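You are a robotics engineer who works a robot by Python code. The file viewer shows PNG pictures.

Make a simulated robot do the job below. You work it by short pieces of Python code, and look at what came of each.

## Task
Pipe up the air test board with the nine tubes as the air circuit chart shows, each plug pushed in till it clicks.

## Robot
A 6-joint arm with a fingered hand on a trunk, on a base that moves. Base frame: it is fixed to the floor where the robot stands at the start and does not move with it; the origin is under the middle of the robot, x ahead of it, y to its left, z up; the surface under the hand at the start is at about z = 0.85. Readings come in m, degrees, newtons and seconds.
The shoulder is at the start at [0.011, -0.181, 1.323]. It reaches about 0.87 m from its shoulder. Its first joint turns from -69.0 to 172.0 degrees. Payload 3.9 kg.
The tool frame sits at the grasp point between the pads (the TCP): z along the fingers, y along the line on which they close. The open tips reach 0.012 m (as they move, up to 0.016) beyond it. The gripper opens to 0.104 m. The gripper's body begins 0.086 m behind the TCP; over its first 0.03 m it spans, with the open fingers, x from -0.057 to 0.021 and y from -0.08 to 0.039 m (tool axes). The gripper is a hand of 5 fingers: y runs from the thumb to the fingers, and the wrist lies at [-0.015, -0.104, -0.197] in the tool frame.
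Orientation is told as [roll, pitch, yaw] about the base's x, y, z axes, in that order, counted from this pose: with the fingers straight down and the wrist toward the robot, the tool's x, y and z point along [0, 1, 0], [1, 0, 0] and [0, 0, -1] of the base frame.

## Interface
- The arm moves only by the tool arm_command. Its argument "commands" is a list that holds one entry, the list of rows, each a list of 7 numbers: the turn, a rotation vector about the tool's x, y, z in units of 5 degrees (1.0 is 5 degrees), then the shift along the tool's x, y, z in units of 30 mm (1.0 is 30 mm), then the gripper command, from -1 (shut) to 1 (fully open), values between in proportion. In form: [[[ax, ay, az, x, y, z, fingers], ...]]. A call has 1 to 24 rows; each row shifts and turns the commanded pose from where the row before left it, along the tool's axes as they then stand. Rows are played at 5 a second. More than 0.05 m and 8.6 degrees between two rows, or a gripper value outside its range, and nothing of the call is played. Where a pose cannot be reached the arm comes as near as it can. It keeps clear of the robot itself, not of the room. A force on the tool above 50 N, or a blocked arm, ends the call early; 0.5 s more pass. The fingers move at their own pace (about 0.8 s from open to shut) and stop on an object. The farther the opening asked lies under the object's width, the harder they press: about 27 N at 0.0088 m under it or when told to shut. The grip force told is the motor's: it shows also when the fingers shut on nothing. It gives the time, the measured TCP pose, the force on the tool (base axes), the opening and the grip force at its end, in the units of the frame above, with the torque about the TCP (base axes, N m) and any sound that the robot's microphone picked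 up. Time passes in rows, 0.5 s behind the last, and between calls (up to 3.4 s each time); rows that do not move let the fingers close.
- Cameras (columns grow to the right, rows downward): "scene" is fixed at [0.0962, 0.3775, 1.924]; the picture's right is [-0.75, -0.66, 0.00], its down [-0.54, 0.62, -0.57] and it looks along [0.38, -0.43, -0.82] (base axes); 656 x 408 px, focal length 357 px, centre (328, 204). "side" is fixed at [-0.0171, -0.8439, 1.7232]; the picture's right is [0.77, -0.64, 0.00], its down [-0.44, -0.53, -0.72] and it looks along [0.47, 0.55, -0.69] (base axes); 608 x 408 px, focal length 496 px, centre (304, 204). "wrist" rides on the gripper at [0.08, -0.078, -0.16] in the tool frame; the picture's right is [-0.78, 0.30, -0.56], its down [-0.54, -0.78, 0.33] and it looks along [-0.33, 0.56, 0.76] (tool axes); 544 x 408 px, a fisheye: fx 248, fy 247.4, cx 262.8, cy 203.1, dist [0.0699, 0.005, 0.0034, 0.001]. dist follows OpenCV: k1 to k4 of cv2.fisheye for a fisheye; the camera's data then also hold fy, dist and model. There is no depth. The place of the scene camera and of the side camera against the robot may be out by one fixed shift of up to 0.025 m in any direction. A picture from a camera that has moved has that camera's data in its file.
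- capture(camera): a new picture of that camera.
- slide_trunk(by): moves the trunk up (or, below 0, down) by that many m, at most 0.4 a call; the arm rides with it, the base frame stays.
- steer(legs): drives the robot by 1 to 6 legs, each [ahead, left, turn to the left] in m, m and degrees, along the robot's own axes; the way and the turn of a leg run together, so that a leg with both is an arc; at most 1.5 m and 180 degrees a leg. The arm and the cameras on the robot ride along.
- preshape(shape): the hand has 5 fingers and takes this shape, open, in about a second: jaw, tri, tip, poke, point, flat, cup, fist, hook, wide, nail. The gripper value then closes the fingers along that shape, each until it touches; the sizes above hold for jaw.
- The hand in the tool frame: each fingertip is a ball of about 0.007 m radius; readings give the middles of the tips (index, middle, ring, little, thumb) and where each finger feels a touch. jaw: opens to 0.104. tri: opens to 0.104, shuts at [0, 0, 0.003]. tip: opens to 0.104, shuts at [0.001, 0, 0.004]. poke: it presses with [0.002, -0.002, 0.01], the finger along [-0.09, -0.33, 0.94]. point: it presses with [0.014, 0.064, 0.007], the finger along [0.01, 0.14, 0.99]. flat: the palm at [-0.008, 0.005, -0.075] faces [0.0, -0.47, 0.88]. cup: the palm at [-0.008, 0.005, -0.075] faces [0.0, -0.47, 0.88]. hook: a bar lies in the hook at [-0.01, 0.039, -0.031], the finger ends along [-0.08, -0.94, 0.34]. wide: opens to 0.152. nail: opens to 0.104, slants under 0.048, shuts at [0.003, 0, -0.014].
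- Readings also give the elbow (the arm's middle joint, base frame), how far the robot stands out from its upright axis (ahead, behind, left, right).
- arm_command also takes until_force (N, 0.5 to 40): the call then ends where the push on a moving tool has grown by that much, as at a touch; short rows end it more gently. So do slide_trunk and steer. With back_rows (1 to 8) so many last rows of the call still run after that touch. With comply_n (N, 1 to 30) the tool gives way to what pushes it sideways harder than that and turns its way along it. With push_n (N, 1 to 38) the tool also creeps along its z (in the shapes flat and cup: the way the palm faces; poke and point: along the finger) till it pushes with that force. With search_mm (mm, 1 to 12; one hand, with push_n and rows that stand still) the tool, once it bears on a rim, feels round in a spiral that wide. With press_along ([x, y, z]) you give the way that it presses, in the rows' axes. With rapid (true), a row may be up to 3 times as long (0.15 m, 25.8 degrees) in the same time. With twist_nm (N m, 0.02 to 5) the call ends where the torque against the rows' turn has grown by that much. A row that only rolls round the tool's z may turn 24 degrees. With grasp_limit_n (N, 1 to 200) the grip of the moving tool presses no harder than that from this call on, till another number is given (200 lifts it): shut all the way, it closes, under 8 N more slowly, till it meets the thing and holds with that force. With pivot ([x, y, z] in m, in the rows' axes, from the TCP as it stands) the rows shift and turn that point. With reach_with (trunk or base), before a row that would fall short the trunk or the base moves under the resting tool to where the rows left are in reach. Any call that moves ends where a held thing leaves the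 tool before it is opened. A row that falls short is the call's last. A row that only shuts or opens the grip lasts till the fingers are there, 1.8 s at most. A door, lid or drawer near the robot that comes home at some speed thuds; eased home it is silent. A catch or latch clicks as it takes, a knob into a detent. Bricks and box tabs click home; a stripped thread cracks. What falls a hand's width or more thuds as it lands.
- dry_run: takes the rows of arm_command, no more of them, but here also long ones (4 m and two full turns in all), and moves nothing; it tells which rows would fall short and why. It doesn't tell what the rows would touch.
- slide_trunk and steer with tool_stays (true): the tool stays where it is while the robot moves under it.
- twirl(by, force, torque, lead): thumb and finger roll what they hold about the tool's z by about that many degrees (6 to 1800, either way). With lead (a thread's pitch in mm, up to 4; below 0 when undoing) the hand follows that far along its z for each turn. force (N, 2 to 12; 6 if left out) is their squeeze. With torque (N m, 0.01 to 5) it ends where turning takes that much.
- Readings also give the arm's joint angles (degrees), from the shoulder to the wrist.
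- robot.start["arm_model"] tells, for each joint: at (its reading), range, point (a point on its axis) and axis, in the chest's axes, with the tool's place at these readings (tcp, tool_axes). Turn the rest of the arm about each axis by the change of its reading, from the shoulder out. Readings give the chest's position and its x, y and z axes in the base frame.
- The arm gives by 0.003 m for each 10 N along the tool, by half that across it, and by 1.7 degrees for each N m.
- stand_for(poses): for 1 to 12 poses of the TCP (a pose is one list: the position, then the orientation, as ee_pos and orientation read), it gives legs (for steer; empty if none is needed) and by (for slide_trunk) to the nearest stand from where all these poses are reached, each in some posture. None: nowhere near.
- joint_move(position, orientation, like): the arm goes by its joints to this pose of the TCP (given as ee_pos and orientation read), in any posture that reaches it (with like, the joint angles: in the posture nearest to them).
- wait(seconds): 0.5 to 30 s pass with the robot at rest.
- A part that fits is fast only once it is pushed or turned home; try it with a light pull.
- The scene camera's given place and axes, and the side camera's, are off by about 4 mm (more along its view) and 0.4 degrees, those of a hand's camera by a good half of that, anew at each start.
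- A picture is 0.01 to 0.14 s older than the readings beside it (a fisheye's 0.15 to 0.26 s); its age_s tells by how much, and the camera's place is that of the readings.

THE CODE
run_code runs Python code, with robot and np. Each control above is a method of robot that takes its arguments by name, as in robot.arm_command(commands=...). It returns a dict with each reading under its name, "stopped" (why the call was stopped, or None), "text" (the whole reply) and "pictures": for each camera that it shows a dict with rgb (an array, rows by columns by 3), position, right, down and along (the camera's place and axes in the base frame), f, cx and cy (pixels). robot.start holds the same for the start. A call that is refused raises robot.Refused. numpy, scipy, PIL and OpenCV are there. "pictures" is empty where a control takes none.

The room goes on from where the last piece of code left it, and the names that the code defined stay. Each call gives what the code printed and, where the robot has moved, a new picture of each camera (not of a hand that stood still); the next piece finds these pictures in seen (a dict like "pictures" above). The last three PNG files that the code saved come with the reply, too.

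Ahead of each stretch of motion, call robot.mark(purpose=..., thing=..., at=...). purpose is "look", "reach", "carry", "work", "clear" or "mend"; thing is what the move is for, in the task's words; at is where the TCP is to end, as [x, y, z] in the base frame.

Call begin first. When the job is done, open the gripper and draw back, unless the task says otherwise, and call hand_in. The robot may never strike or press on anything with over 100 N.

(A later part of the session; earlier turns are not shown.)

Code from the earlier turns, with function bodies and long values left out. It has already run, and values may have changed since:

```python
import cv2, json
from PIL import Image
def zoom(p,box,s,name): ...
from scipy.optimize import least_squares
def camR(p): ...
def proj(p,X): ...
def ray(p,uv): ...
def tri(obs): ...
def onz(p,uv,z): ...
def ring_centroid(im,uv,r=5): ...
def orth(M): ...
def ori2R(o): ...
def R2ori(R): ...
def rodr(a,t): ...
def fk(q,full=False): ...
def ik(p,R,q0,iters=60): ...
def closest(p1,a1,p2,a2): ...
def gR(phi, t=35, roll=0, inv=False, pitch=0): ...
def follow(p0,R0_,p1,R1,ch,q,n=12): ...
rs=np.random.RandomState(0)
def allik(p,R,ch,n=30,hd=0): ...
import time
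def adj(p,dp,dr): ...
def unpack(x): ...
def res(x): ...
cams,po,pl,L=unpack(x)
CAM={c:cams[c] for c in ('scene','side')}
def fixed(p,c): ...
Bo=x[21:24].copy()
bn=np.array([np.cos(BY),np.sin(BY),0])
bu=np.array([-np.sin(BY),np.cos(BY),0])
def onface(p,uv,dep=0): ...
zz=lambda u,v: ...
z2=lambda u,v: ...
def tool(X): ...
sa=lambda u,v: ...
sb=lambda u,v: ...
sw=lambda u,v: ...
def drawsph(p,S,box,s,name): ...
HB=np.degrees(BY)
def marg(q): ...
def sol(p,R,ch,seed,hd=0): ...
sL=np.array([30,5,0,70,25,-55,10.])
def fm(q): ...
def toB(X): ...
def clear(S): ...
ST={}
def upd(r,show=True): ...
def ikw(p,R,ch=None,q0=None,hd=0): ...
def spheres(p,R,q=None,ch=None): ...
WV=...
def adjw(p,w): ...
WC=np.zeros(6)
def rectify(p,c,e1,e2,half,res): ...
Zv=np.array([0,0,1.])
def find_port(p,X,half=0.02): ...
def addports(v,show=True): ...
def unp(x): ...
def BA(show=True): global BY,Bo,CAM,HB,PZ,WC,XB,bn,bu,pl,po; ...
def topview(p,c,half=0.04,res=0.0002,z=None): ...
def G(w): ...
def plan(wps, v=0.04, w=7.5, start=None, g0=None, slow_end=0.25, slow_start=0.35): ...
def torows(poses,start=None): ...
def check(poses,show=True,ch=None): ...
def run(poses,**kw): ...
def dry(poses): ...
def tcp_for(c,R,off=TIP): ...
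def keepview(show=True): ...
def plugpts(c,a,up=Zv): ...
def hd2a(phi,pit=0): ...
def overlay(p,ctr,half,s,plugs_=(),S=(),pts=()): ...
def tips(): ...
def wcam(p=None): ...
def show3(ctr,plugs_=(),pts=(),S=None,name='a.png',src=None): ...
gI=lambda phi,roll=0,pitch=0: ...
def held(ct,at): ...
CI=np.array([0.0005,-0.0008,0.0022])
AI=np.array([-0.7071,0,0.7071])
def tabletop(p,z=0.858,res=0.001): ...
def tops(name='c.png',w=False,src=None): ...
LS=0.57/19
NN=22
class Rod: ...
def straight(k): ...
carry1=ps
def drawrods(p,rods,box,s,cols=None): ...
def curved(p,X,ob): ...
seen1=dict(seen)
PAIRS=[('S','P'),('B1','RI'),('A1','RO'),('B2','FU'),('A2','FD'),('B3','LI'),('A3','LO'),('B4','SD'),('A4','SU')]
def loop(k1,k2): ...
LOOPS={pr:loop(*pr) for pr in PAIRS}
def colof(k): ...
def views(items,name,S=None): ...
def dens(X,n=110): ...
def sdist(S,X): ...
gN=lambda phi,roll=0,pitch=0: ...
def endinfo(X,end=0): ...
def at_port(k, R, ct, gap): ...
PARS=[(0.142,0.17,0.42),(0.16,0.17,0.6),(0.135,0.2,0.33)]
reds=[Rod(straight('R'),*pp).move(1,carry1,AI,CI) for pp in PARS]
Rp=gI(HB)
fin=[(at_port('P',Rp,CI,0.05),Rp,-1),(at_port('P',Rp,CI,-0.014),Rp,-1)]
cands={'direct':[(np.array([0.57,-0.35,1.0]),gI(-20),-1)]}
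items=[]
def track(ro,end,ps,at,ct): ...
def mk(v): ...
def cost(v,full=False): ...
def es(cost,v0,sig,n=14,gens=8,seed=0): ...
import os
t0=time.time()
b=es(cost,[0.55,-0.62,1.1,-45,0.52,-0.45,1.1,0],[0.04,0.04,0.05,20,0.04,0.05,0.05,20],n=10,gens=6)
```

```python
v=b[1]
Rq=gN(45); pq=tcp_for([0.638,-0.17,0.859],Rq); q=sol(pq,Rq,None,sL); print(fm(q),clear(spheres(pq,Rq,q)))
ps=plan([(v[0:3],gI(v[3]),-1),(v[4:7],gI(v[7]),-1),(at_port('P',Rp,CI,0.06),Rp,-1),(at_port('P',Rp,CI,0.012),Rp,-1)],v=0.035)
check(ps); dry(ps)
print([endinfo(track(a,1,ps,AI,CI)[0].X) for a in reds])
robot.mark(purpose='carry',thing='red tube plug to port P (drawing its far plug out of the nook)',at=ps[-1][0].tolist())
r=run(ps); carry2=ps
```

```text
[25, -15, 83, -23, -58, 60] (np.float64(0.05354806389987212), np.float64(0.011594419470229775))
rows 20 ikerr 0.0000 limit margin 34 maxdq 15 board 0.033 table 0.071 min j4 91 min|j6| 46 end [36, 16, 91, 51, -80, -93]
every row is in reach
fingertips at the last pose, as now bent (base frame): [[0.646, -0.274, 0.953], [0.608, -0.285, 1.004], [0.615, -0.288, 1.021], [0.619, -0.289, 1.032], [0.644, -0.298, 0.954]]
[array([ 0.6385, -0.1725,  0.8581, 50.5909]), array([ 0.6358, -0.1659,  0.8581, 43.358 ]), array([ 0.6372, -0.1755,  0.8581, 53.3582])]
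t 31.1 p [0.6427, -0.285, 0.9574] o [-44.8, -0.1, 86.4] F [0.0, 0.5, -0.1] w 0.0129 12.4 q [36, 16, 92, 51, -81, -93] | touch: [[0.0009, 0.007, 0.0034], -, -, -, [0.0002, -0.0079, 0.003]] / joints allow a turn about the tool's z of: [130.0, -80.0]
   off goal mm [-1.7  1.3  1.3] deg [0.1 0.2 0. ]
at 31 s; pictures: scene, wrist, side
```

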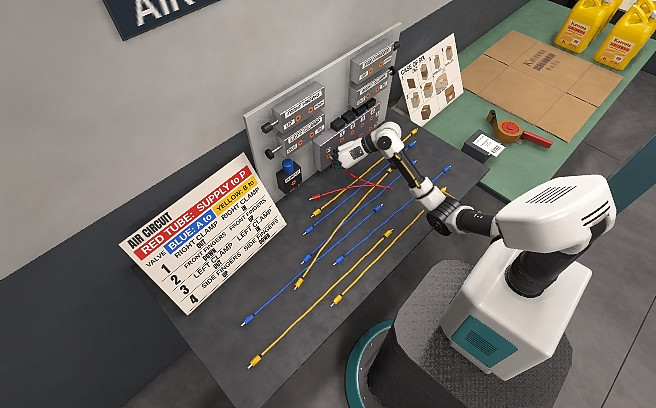

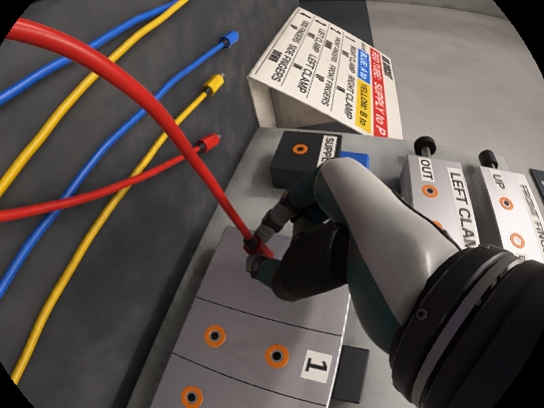

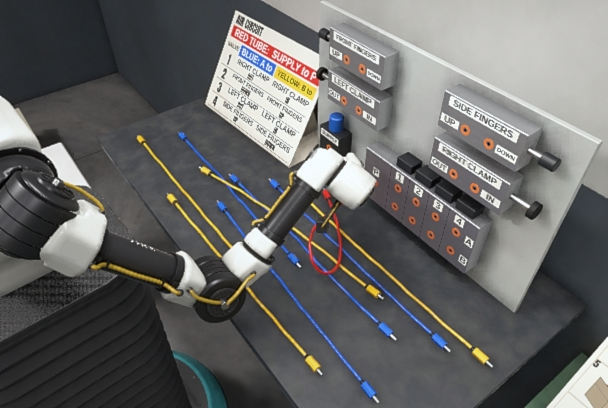

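```python
keepview(); BA(False); print(Bo,HB,WC,PZ)
def plugpts(c,a,up=Zv):
    a=np.array(a,float); s=np.cross(up,a); s/=np.linalg.norm(s); u=np.cross(a,s)
    ang=np.radians(22.5+45*np.arange(8)); ring=(np.outer(np.cos(ang),s)+np.outer(np.sin(ang),u))*0.0077
    return c-a*0.015+ring,c+a*0.015+ring
show3(ST['p'],[held(CI,AI)],pts=[po['P']])
tops()
```

```text
FU [ 2.2 -1.9] 0.0086 1.11; LO [ 2.1 -1.8] 0.0096 1.06; A1 [ 1.5 -0.5] 0.01 1.01; B1 [ 0.7 -0.6] 0.0101 1.03; B2 [ 0.7 -0. ] 0.0099 1.09; 
[ 0.6807 -0.3601  0.9319] -3.5709043472783977 [-0.0007 -0.0007  0.0007  0.0008  0.0025  0.001 ] 0.8608034619704084
[(211, 198, 8), (328, 156, 12), (320, 146, 12)]
at 31 s; pictures: a.png, c.png
```

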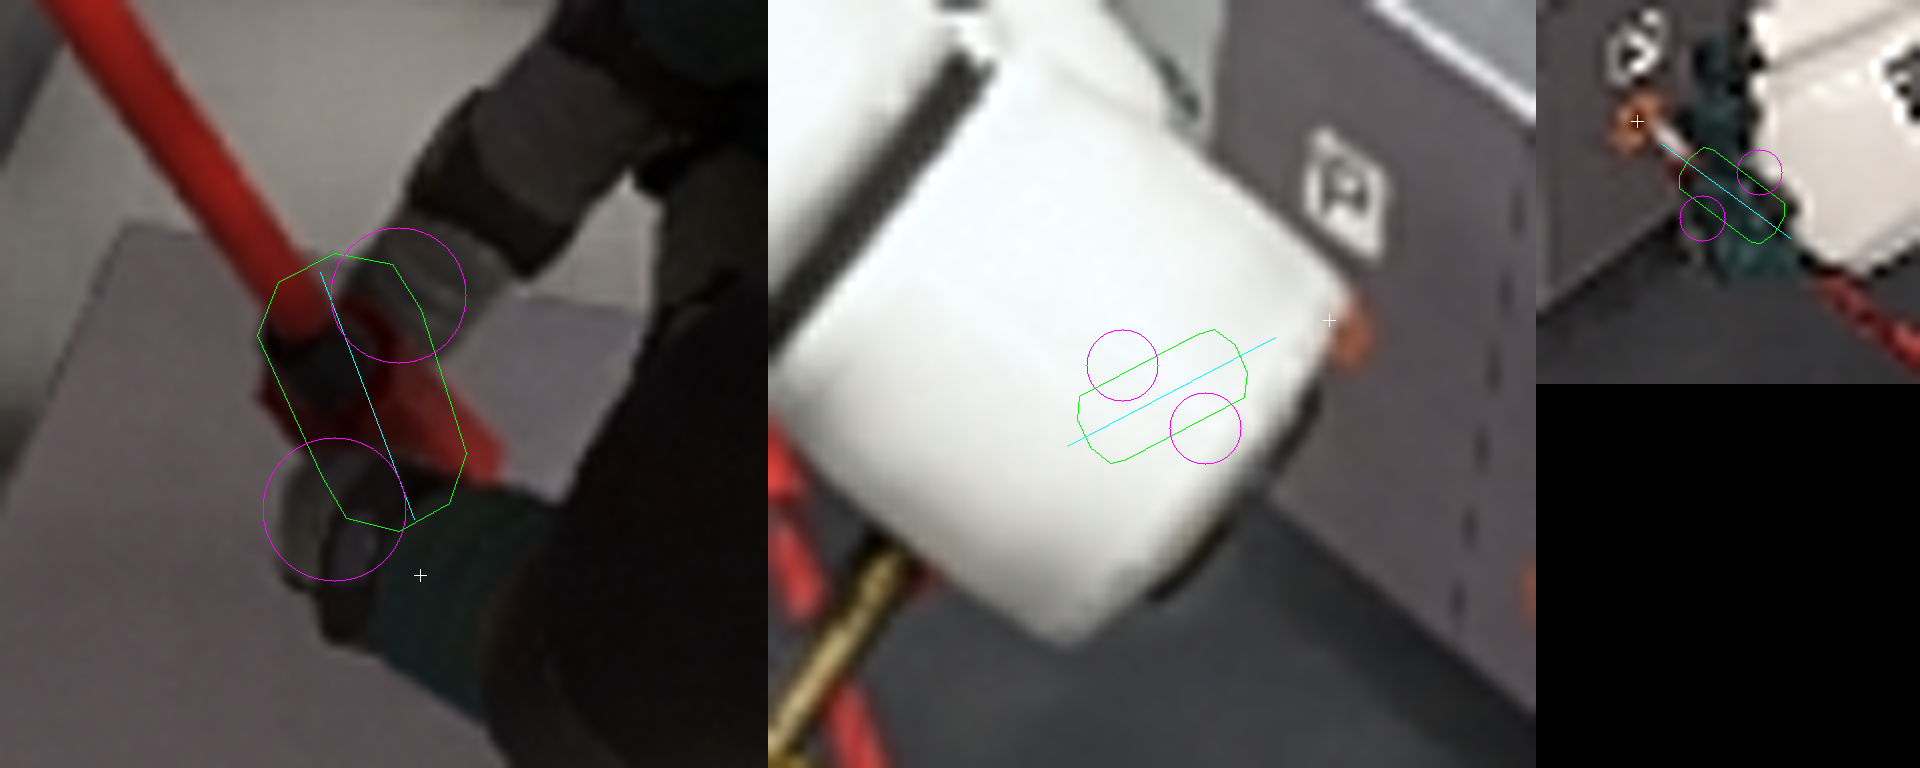

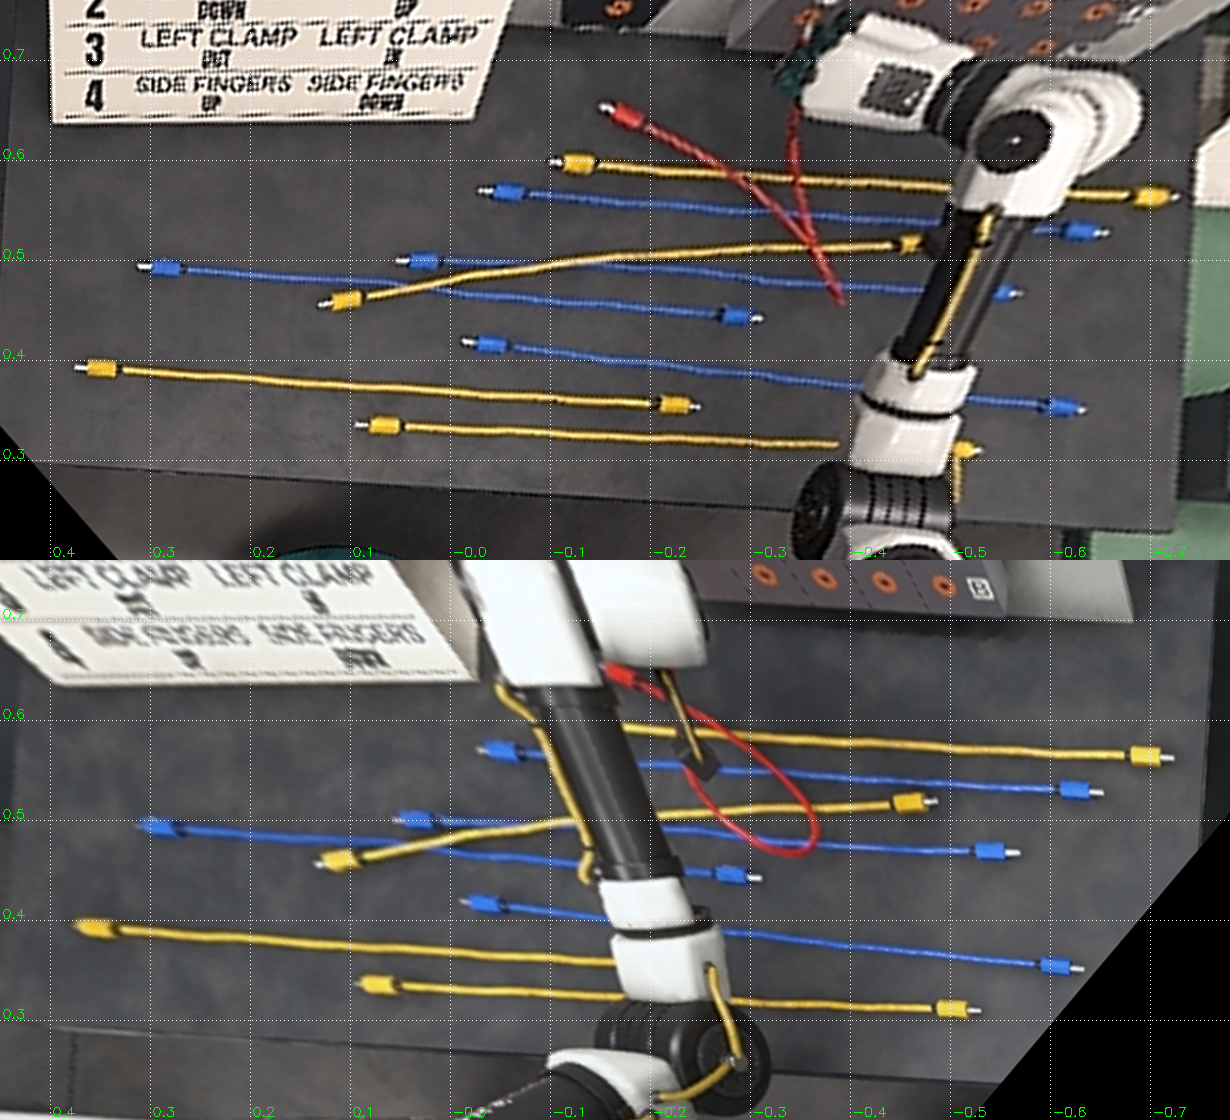

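```python
c2=robot.capture(camera='wrist'); print(c2['text'], c2.keys()); w2=c2['pictures']['wrist']
def gam(im,g=0.55): return (255*(im/255.)**g).astype(np.uint8)
def crop(im,box,s): x0,y0,x1,y1=box; return cv2.resize(gam(im[y0:y1,x0:x1]),None,fx=s,fy=s,interpolation=cv2.INTER_CUBIC)
bx=(232,215,288,275)
Image.fromarray(np.hstack([crop(p['rgb'],bx,11) for p in (seen1['wrist'],seen['wrist'],w2)])).save('a.png')
zoom(seen['scene'],(318,146,348,172),30,'b.png')
```

```text
taken dict_keys(['stopped', 'text', 'taken', 'pictures'])
at 32 s; pictures: a.png, b.png
```

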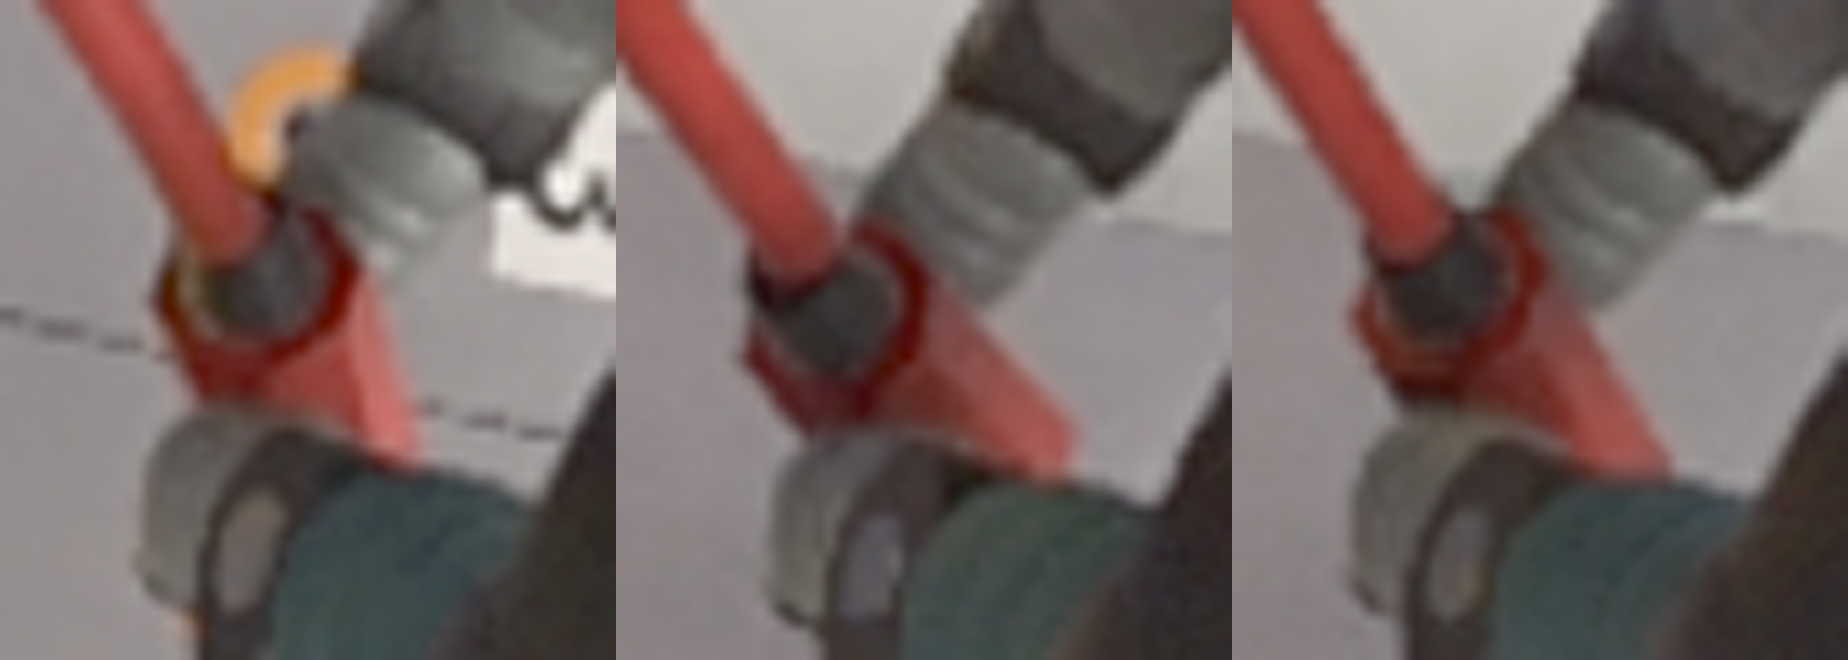

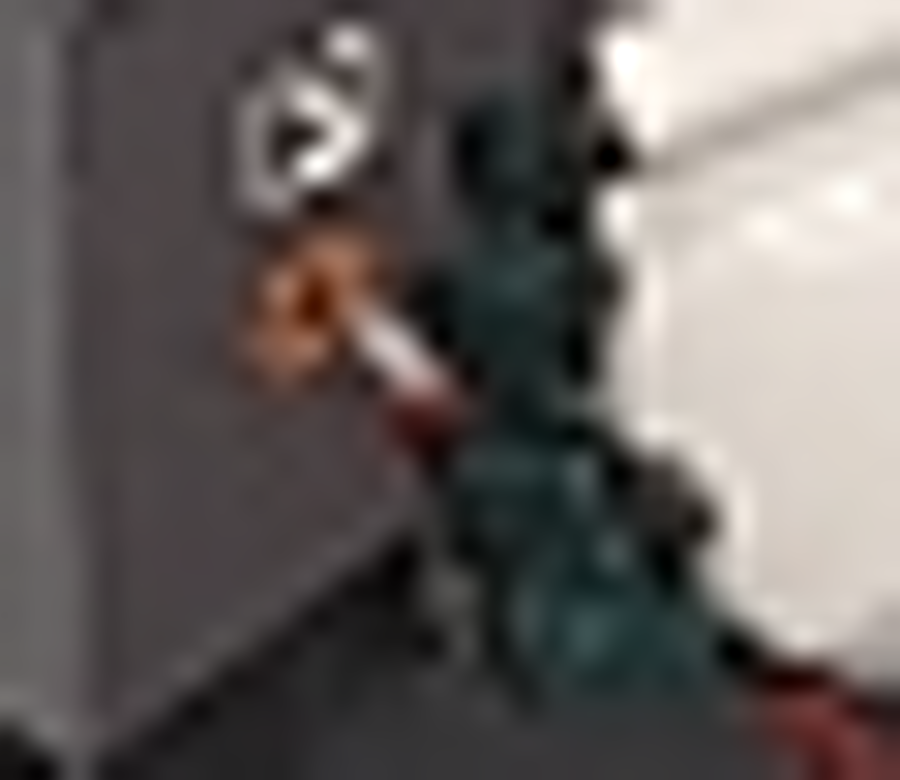

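```python
ws=[robot.capture(camera='wrist')['pictures']['wrist'] for i in range(8)]
Image.fromarray(np.vstack([np.hstack([crop(p['rgb'],bx,8) for p in ws[i:i+4]]) for i in (0,4)])).save('a.png')
print([ (p['position'],p['age_s']) for p in ws])
```

```text
[(array([ 0.4689, -0.3537,  1.0147]), 0.214), (array([ 0.4689, -0.3537,  1.0147]), 0.214), (array([ 0.4689, -0.3537,  1.0147]), 0.214), (array([ 0.4689, -0.3537,  1.0147]), 0.214), (array([ 0.4689, -0.3537,  1.0147]), 0.214), (array([ 0.4689, -0.3537,  1.0147]), 0.214), (array([ 0.4689, -0.3537,  1.0147]), 0.214), (array([ 0.4689, -0.3537,  1.0147]), 0.214)]
at 32 s; pictures: a.png
```

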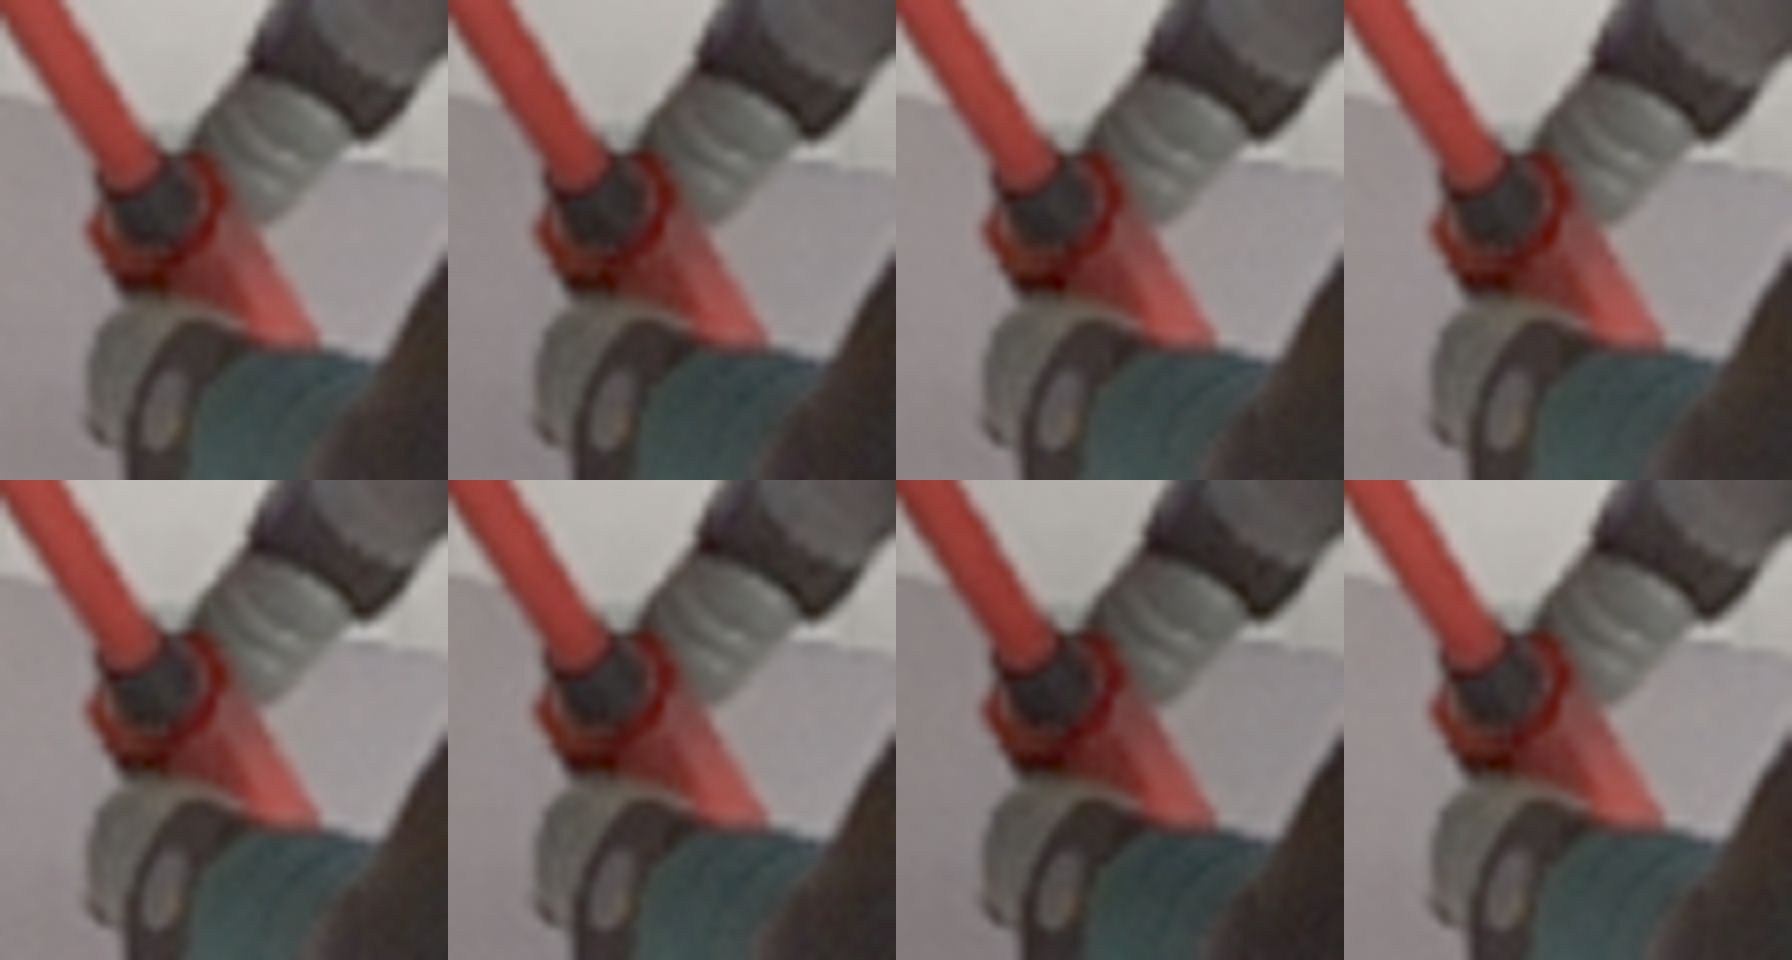

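```python
ws=[ws[0]]
for i in range(2):
    r=upd(robot.wait(seconds=0.5)); print(r['fingertips'][0],r['fingertips'][4]); ws.append(robot.capture(camera='wrist')['pictures']['wrist'])
Image.fromarray(np.hstack([crop(p['rgb'],bx,11) for p in ws])).save('a.png')
```

```text
t 33.0 p [0.6422, -0.285, 0.9573] o [-44.8, -0.1, 86.4] F [-0.4, 0.0, 0.0] w 0.0144 12.5 q [36, 16, 92, 51, -81, -93] | mean force: [0.16, 0.05, -0.23] / touch: [[0.0019, 0.0068, 0.0037], -, -, -, [0.0014, -0.0071, 0.003]]
[0.0008, 0.0115, 0.0026] [0.0015, -0.0113, 0.0024]
t 33.7 p [0.6422, -0.285, 0.9573] o [-44.8, -0.1, 86.4] F [-1.4, -0.2, 0.1] w 0.0144 12.6 q [36, 16, 92, 51, -81, -93] | mean force: [0.2, 0.25, -0.23] / touch: [[0.0015, 0.0066, 0.0034], -, -, -, [0.0013, -0.0072, 0.0028]]
[0.0008, 0.0115, 0.0026] [0.0015, -0.0113, 0.0024]
at 34 s; pictures: scene, wrist, side, a.png
```

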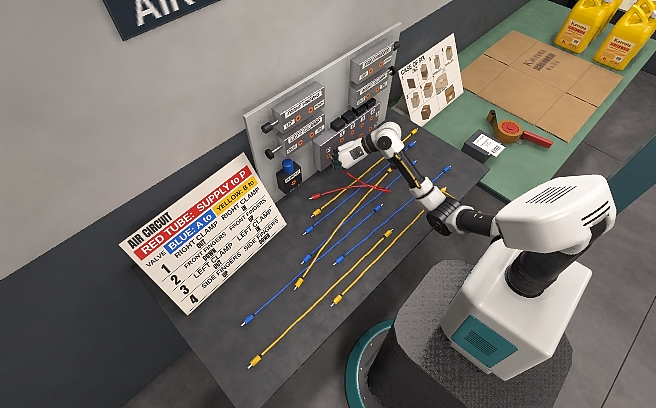

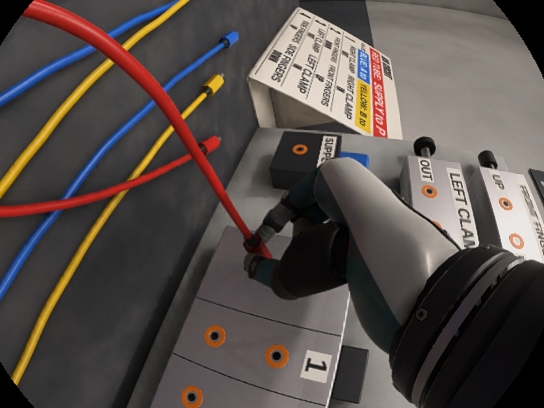

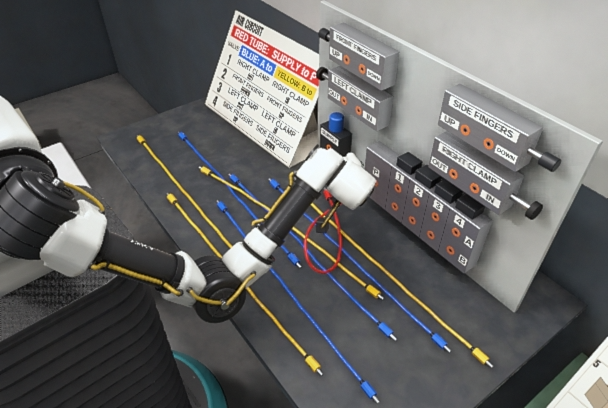

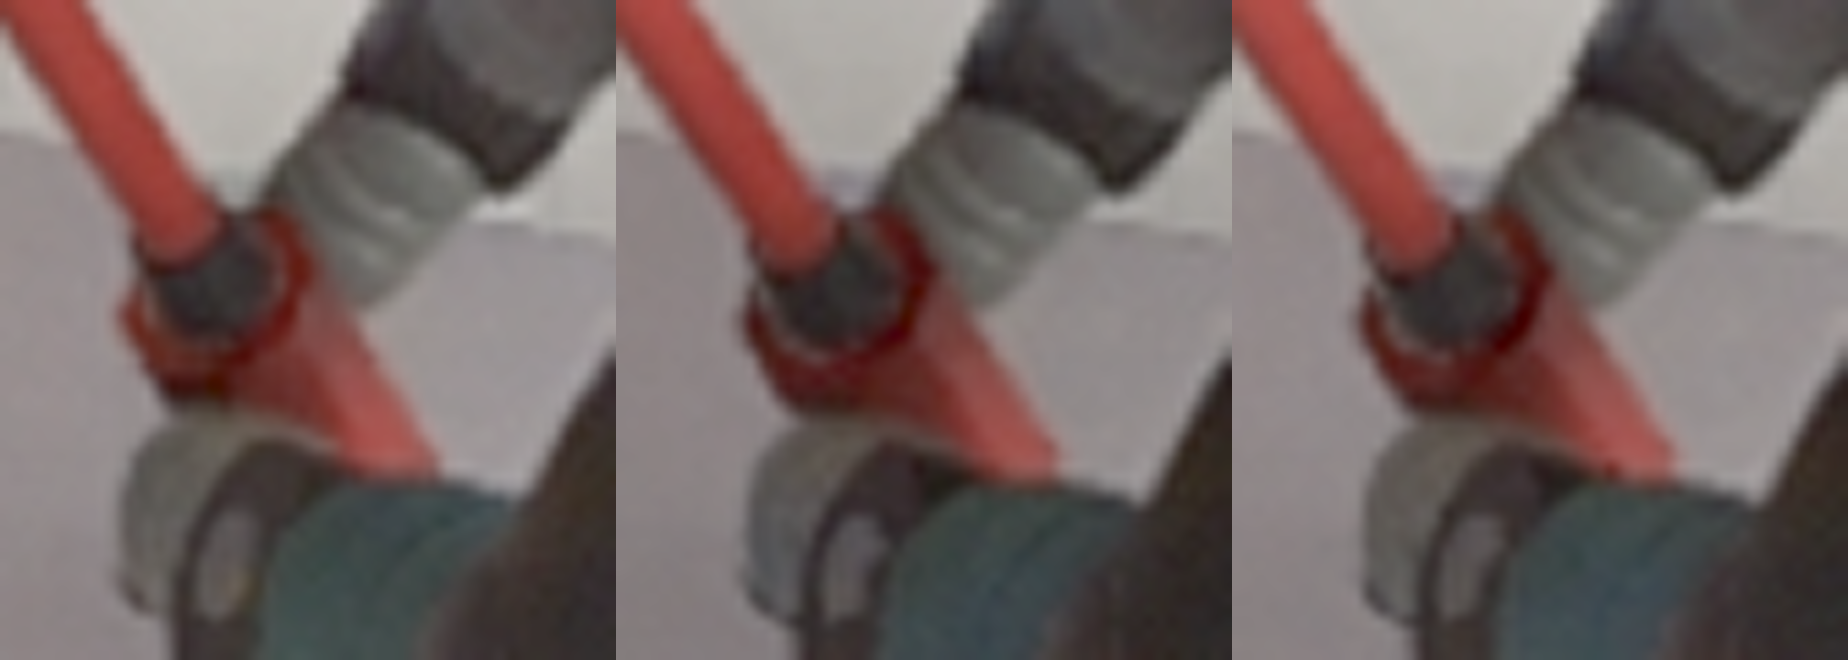

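```python
from scipy.optimize import minimize
# nominal wrist camera in the tool frame
_m=[(v['R'].T@(v['pic']['position']-v['p']),camR(v['pic'])@v['R']) for v in WV]
MP=np.mean([a for a,b in _m],0); MR=orth(np.mean([b for a,b in _m],0)); print(MP)
def toolcam(p):
    q=dict(p); q['position']=MP; q['right'],q['down'],q['along']=MR; return adjw(q,WC)
def frame(a):
    s=np.cross([0,1.,0] if abs(a[1])<0.9 else [1.,0,0],a); s/=np.linalg.norm(s); return s,np.cross(a,s)
ANG=np.radians(np.arange(0,360,22.5))
def circ(c,a,r):
    s,u=frame(a); return c+r*(np.outer(np.cos(ANG),s)+np.outer(np.sin(ANG),u))
RB=0.0076
def parts(c,a):
    return dict(body=np.r_[circ(c-a*0.015,a,RB),circ(c+a*0.015,a,RB)],back=circ(c-a*0.015,a,RB),front=circ(c+a*0.015,a,RB),boot=np.r_[circ(c-a*0.015,a,0.0048),circ(c-a*0.024,a,0.0036)],stem=np.r_[circ(c+a*0.015,a,0.0021),circ(c+a*0.029,a,0.0021)])
def drawplug(p,c,a,box,s,g=0.55,extra=()):
    x0,y0,x1,y1=box; im=cv2.resize(gam(p['rgb'][y0:y1,x0:x1],g),None,fx=s,fy=s,interpolation=cv2.INTER_CUBIC)
    T=lambda X:np.round((proj(p,X)-[x0,y0])*s-0.5).astype(np.int32)
    for k,X in parts(c,a).items():
        cv2.polylines(im,[cv2.convexHull(T(X))],True,{'boot':(255,255,255),'stem':(0,255,255)}.get(k,(0,255,0)),1)
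    for X in extra: cv2.drawMarker(im,tuple(T(X)[0].tolist()),(255,0,255),cv2.MARKER_CROSS,16,1)
    return im
def pose_of(v,inv):
    th=np.radians(v[3]); ya=np.radians(v[4]); a=np.array([(-1 if inv else 1)*np.cos(th)*np.cos(ya),np.sin(ya),np.sin(th)*np.cos(ya)])
    return np.array(v[:3])*0.001,a
tc=toolcam(seen['wrist'])
ims=[drawplug(toolcam(seen1['wrist']),*pose_of([0.5,0,2.5,45,0],True),bx,11)]
for v in ([0.5,0,2.5,45,0],[0.5,0,2.5,35,0]): ims.append(drawplug(tc,*pose_of(v,True),bx,11))
Image.fromarray(np.hstack(ims)).save('a.png')
ims=[]
for v in ([0.5,0,2.5,45,0],[0.5,0,2.5,35,0]): ims.append(drawplug(fixed(seen['scene'],'scene'),*held(*pose_of(v,True)),(318,146,348,172),30,1,[po['P']]))
Image.fromarray(np.hstack(ims)).save('b.png')
```

```text
[ 0.0808 -0.0779 -0.1604]
at 34 s; pictures: a.png, b.png
```

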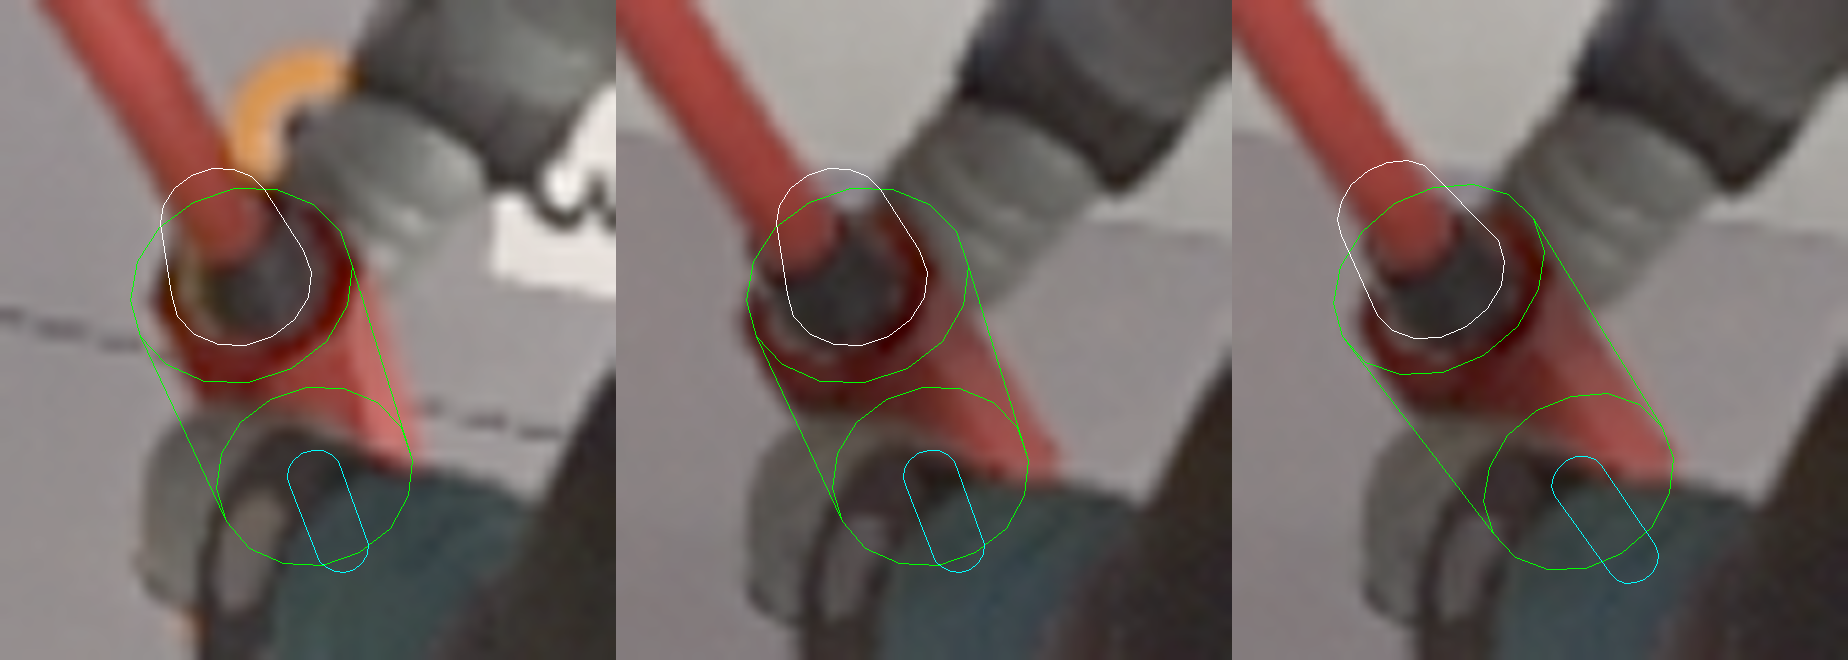

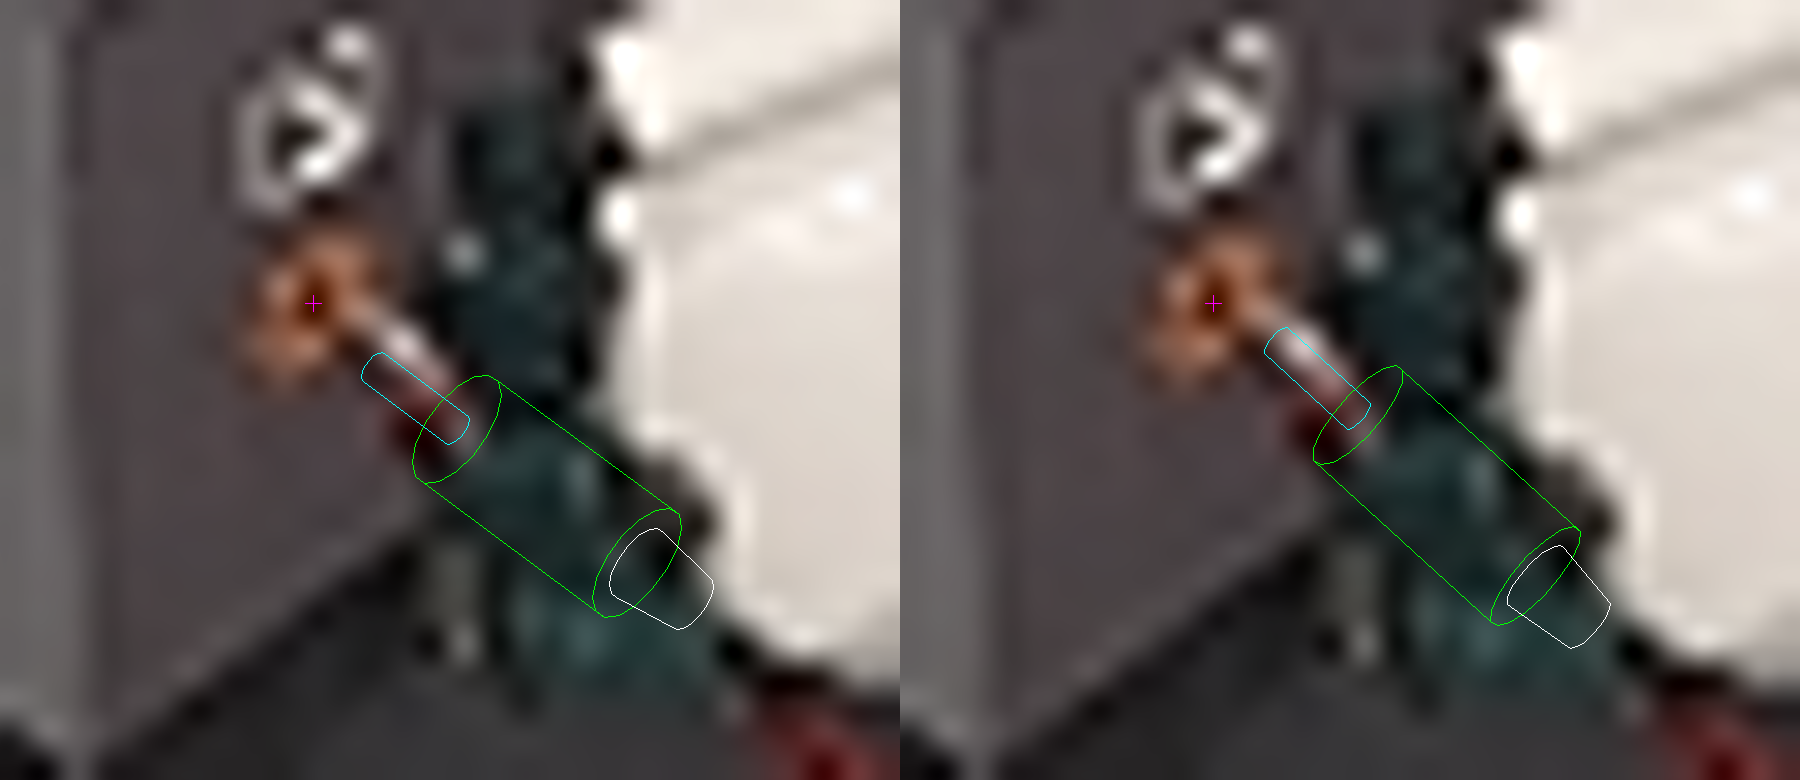

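```python
RB=0.0072
def hull_dist(p,X,uv):
    h=cv2.convexHull(proj(p,X).astype(np.float32))
    return np.array([cv2.pointPolygonTest(h,(float(a),float(b)),True) for a,b in uv])
def contact():
    import re
    m=re.search(r'touch: (.*)',ST['r']['text']); 
    v=re.findall(r'\[(-?[\d.e-]+), (-?[\d.e-]+), (-?[\d.e-]+)\]',m.group(1)) if m else []
    return np.mean(np.array(v,float),0) if len(v)==2 else np.array([0.0012,0,0.003])
def fit_held(inv,wf,fx=(),ax0=0.002,th0=None,pic=None):
    tc=toolcam(seen['wrist'] if pic is None else pic); cp=contact()
    def res(v):
        c,a=pose_of(v,inv); pr=parts(c,a); e=[]
        d=c-cp; e+=[(d@a-ax0)/0.0015,*((d-a*(d@a))/[0.001,0.0007,0.001]),v[4]/6]
        for k,uv in wf.items():
            if k in pr: e+=list(hull_dist(tc,pr[k],uv)/0.6)
            else: e+=list((proj(tc,c+a*k)[0]-uv)/0.6)
        for cam,s_,uv in fx:
            e+=list((proj(CAM[cam],ST['p']+ST['R']@(c+a*s_))[0]-uv)/0.5)
        return np.array(e)
    s=least_squares(res,[0,0,3,th0 or (40 if inv else 30),0],diff_step=None,jac='3-point',x_scale=[1,1,1,2,2],loss='soft_l1') if False else least_squares(lambda u:res(u-100),np.array([0,0,3,th0 or (40 if inv else 30),0])+100.,diff_step=1e-3,loss='soft_l1')
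    v=s.x-100; print('fit',v.round(1),'res',res(v).round(1)); return pose_of(v,inv)
W11=lambda *a:np.array(a,float)/11+[232,215]
ct,at=fit_held(True,{'back':W11((133,320),(320,265),(275,210),(195,385),(275,345)),'body':W11((360,320),(420,415),(442,455))},[('scene',0.029,np.array([350,310])/30+[318,146]),('scene',0.015,np.array([435,395])/30+[318,146])])
print('tip rel port (n,u,z)',toB(ST['p']+ST['R']@(ct+at*0.029))-toB(po['P']))
Image.fromarray(np.hstack([drawplug(tc,ct,at,bx,13),drawplug(fixed(seen['scene'],'scene'),*held(ct,at),(318,146,348,172),30,1,[po['P']])])).save('a.png')
```

```text
fit [-2.2  0.4  4.5 33.7 -1.8] res [ 1.1 -0.5  1.1 -0.7 -0.3  1.1 -0.1 -0.3 -0.7  0.8  0.2 -0.1  0.1  0.7  0.6  0.3  0.1]
tip rel port (n,u,z) [[-0.01    0.002   0.0068]]
at 34 s; pictures: a.png
```

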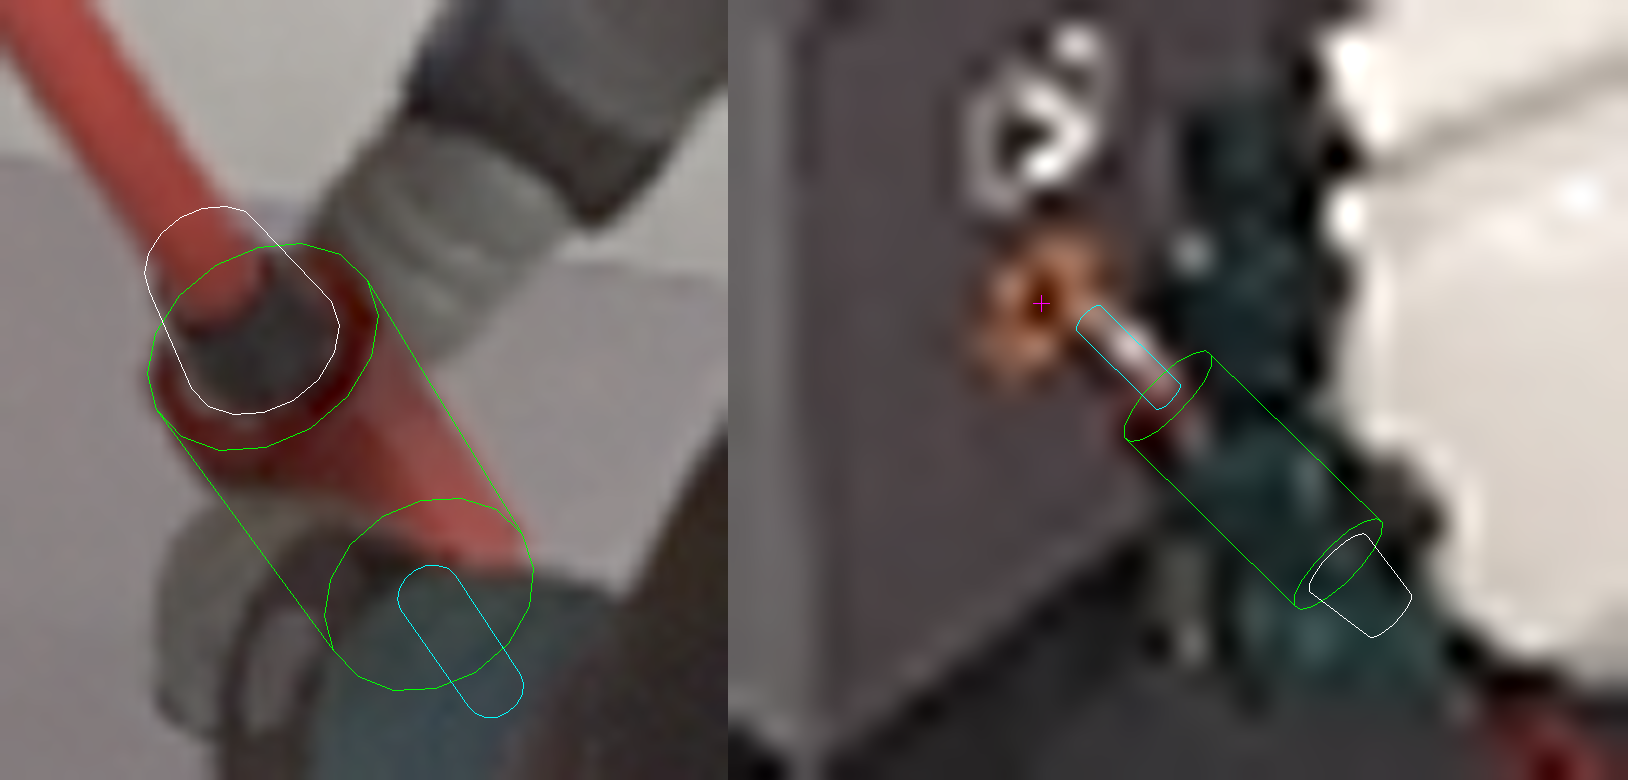

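```python
def rot_to(a,b):
    ax=np.cross(a,b); s=np.linalg.norm(ax); return np.eye(3) if s<1e-9 else rodr(ax/s,np.arctan2(s,a@b))
def feed(k,ct,at,pitch,gaps,off=(0,0),R=None):
    R=ST['R'] if R is None else R
    R=rot_to(R@at,hd2a(HB,pitch))@R; out=[]
    for g in gaps:
        tip=po[k]-bn*g+bu*off[0]+Zv*off[1]; p=tip-R@(ct+at*0.029)
        p=p+Zv*0.029*np.sin(np.radians(pitch))*np.clip((-g-0.002)/0.008,0,1)
        out.append((p,R,-1))
    return out
def rel(k,ct,at): return ((toB(ST['p']+ST['R']@(ct+at*0.029))-toB(po[k]))[0]*1000).round(1)
ps=feed('P',ct,at,5,[0.007,0.004,0.002,0,-0.002,-0.004,-0.007,-0.010,-0.012])
check(ps)
robot.mark(purpose='work',thing='red tube plug into port P',at=ps[-1][0].tolist())
r=run(ps,until_force=4); print(rel('P',ct,at),r['moment'])
```

```text
rows 9 ikerr 0.0000 limit margin 29 maxdq 7 board 0.006 table 0.099 min j4 79 min|j6| 85 end [45, 15, 79, 51, -85, -95]
t 35.8 p [0.656, -0.2893, 0.954] o [-38.6, 0.2, 88.0] F [-0.9, -2.5, 2.8] w 0.0139 19.1 q [43, 15, 82, 50, -86, -94] | touch: [[0.0032, 0.0071, 0.0026], -, -, -, [0.0012, -0.0087, 0.0035]] / joints allow a turn about the tool's z of: [250.0, -80.0] / stopped in row 7: the force on the tool changed by as much as was asked; the commanded pose now lies on the row's line, as far along as the tool got
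   off goal mm [-7.7  0.2 -2.6] deg [-0.2  0.1 -0.2]
[ 4.3 -0.4 -0.1] [-0.01, -0.06, -0.09]
at 36 s; pictures: scene, wrist, side
```

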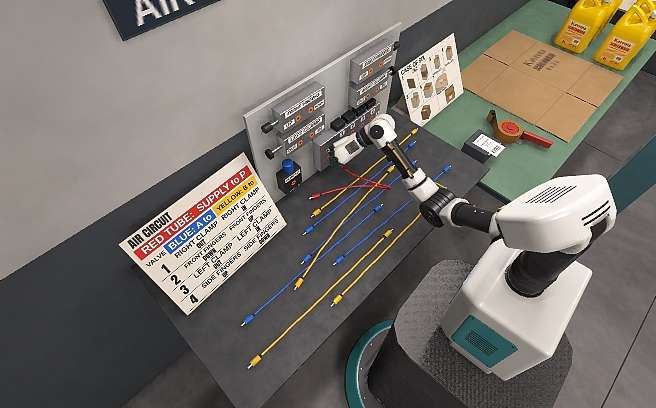

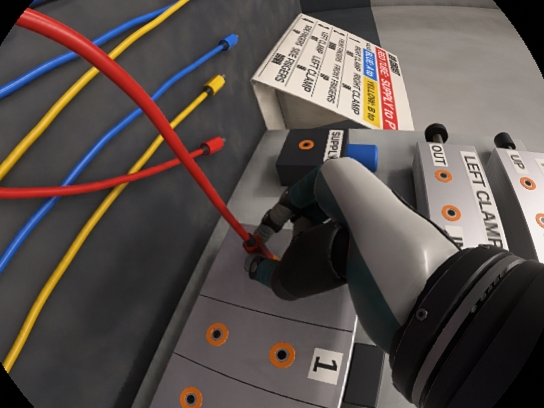

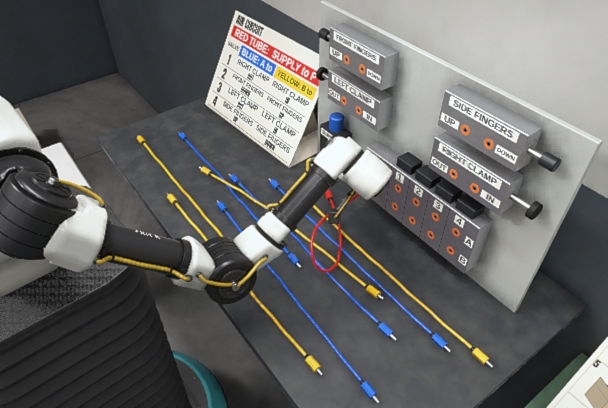

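```python
def fresh():
    global F
    F={c:robot.capture(camera=c)['pictures'][c] for c in ('scene','side','wrist')}; return F
def look(k,ct,at,src=None,name='a.png',box=None):
    src=fresh() if src is None else src; ims=[]
    box=box or (225,205,305,285)
    port_t=ST['R'].T@(po[k]-ST['p'])
    ims.append(drawplug(toolcam(src['wrist']),ct,at,box,9,0.55,[port_t]))
    for cam,h in (('scene',12),('side',20)):
        u,v=proj(CAM[cam],po[k]-bn*0.012)[0]; bb=(int(u-h),int(v-h),int(u-h)+2*h,int(v-h)+2*h)
        im=drawplug(fixed(src[cam],cam),*held(ct,at),bb,600//(2*h),1,[po[k]]); ims.append(np.vstack([im,np.zeros((120,600,3),np.uint8)])); print(cam,bb,600//(2*h),end='  ')
    print(); Image.fromarray(np.hstack(ims)).save(name)
look('P',ct,at)
Image.fromarray(np.hstack([crop(p['rgb'],bx,11) for p in (ws[-1],seen['wrist'],F['wrist'])])).save('b.png')
```

```text
scene (318, 145, 342, 169) 25  side (350, 164, 390, 204) 15
at 36 s; pictures: a.png, b.png
```

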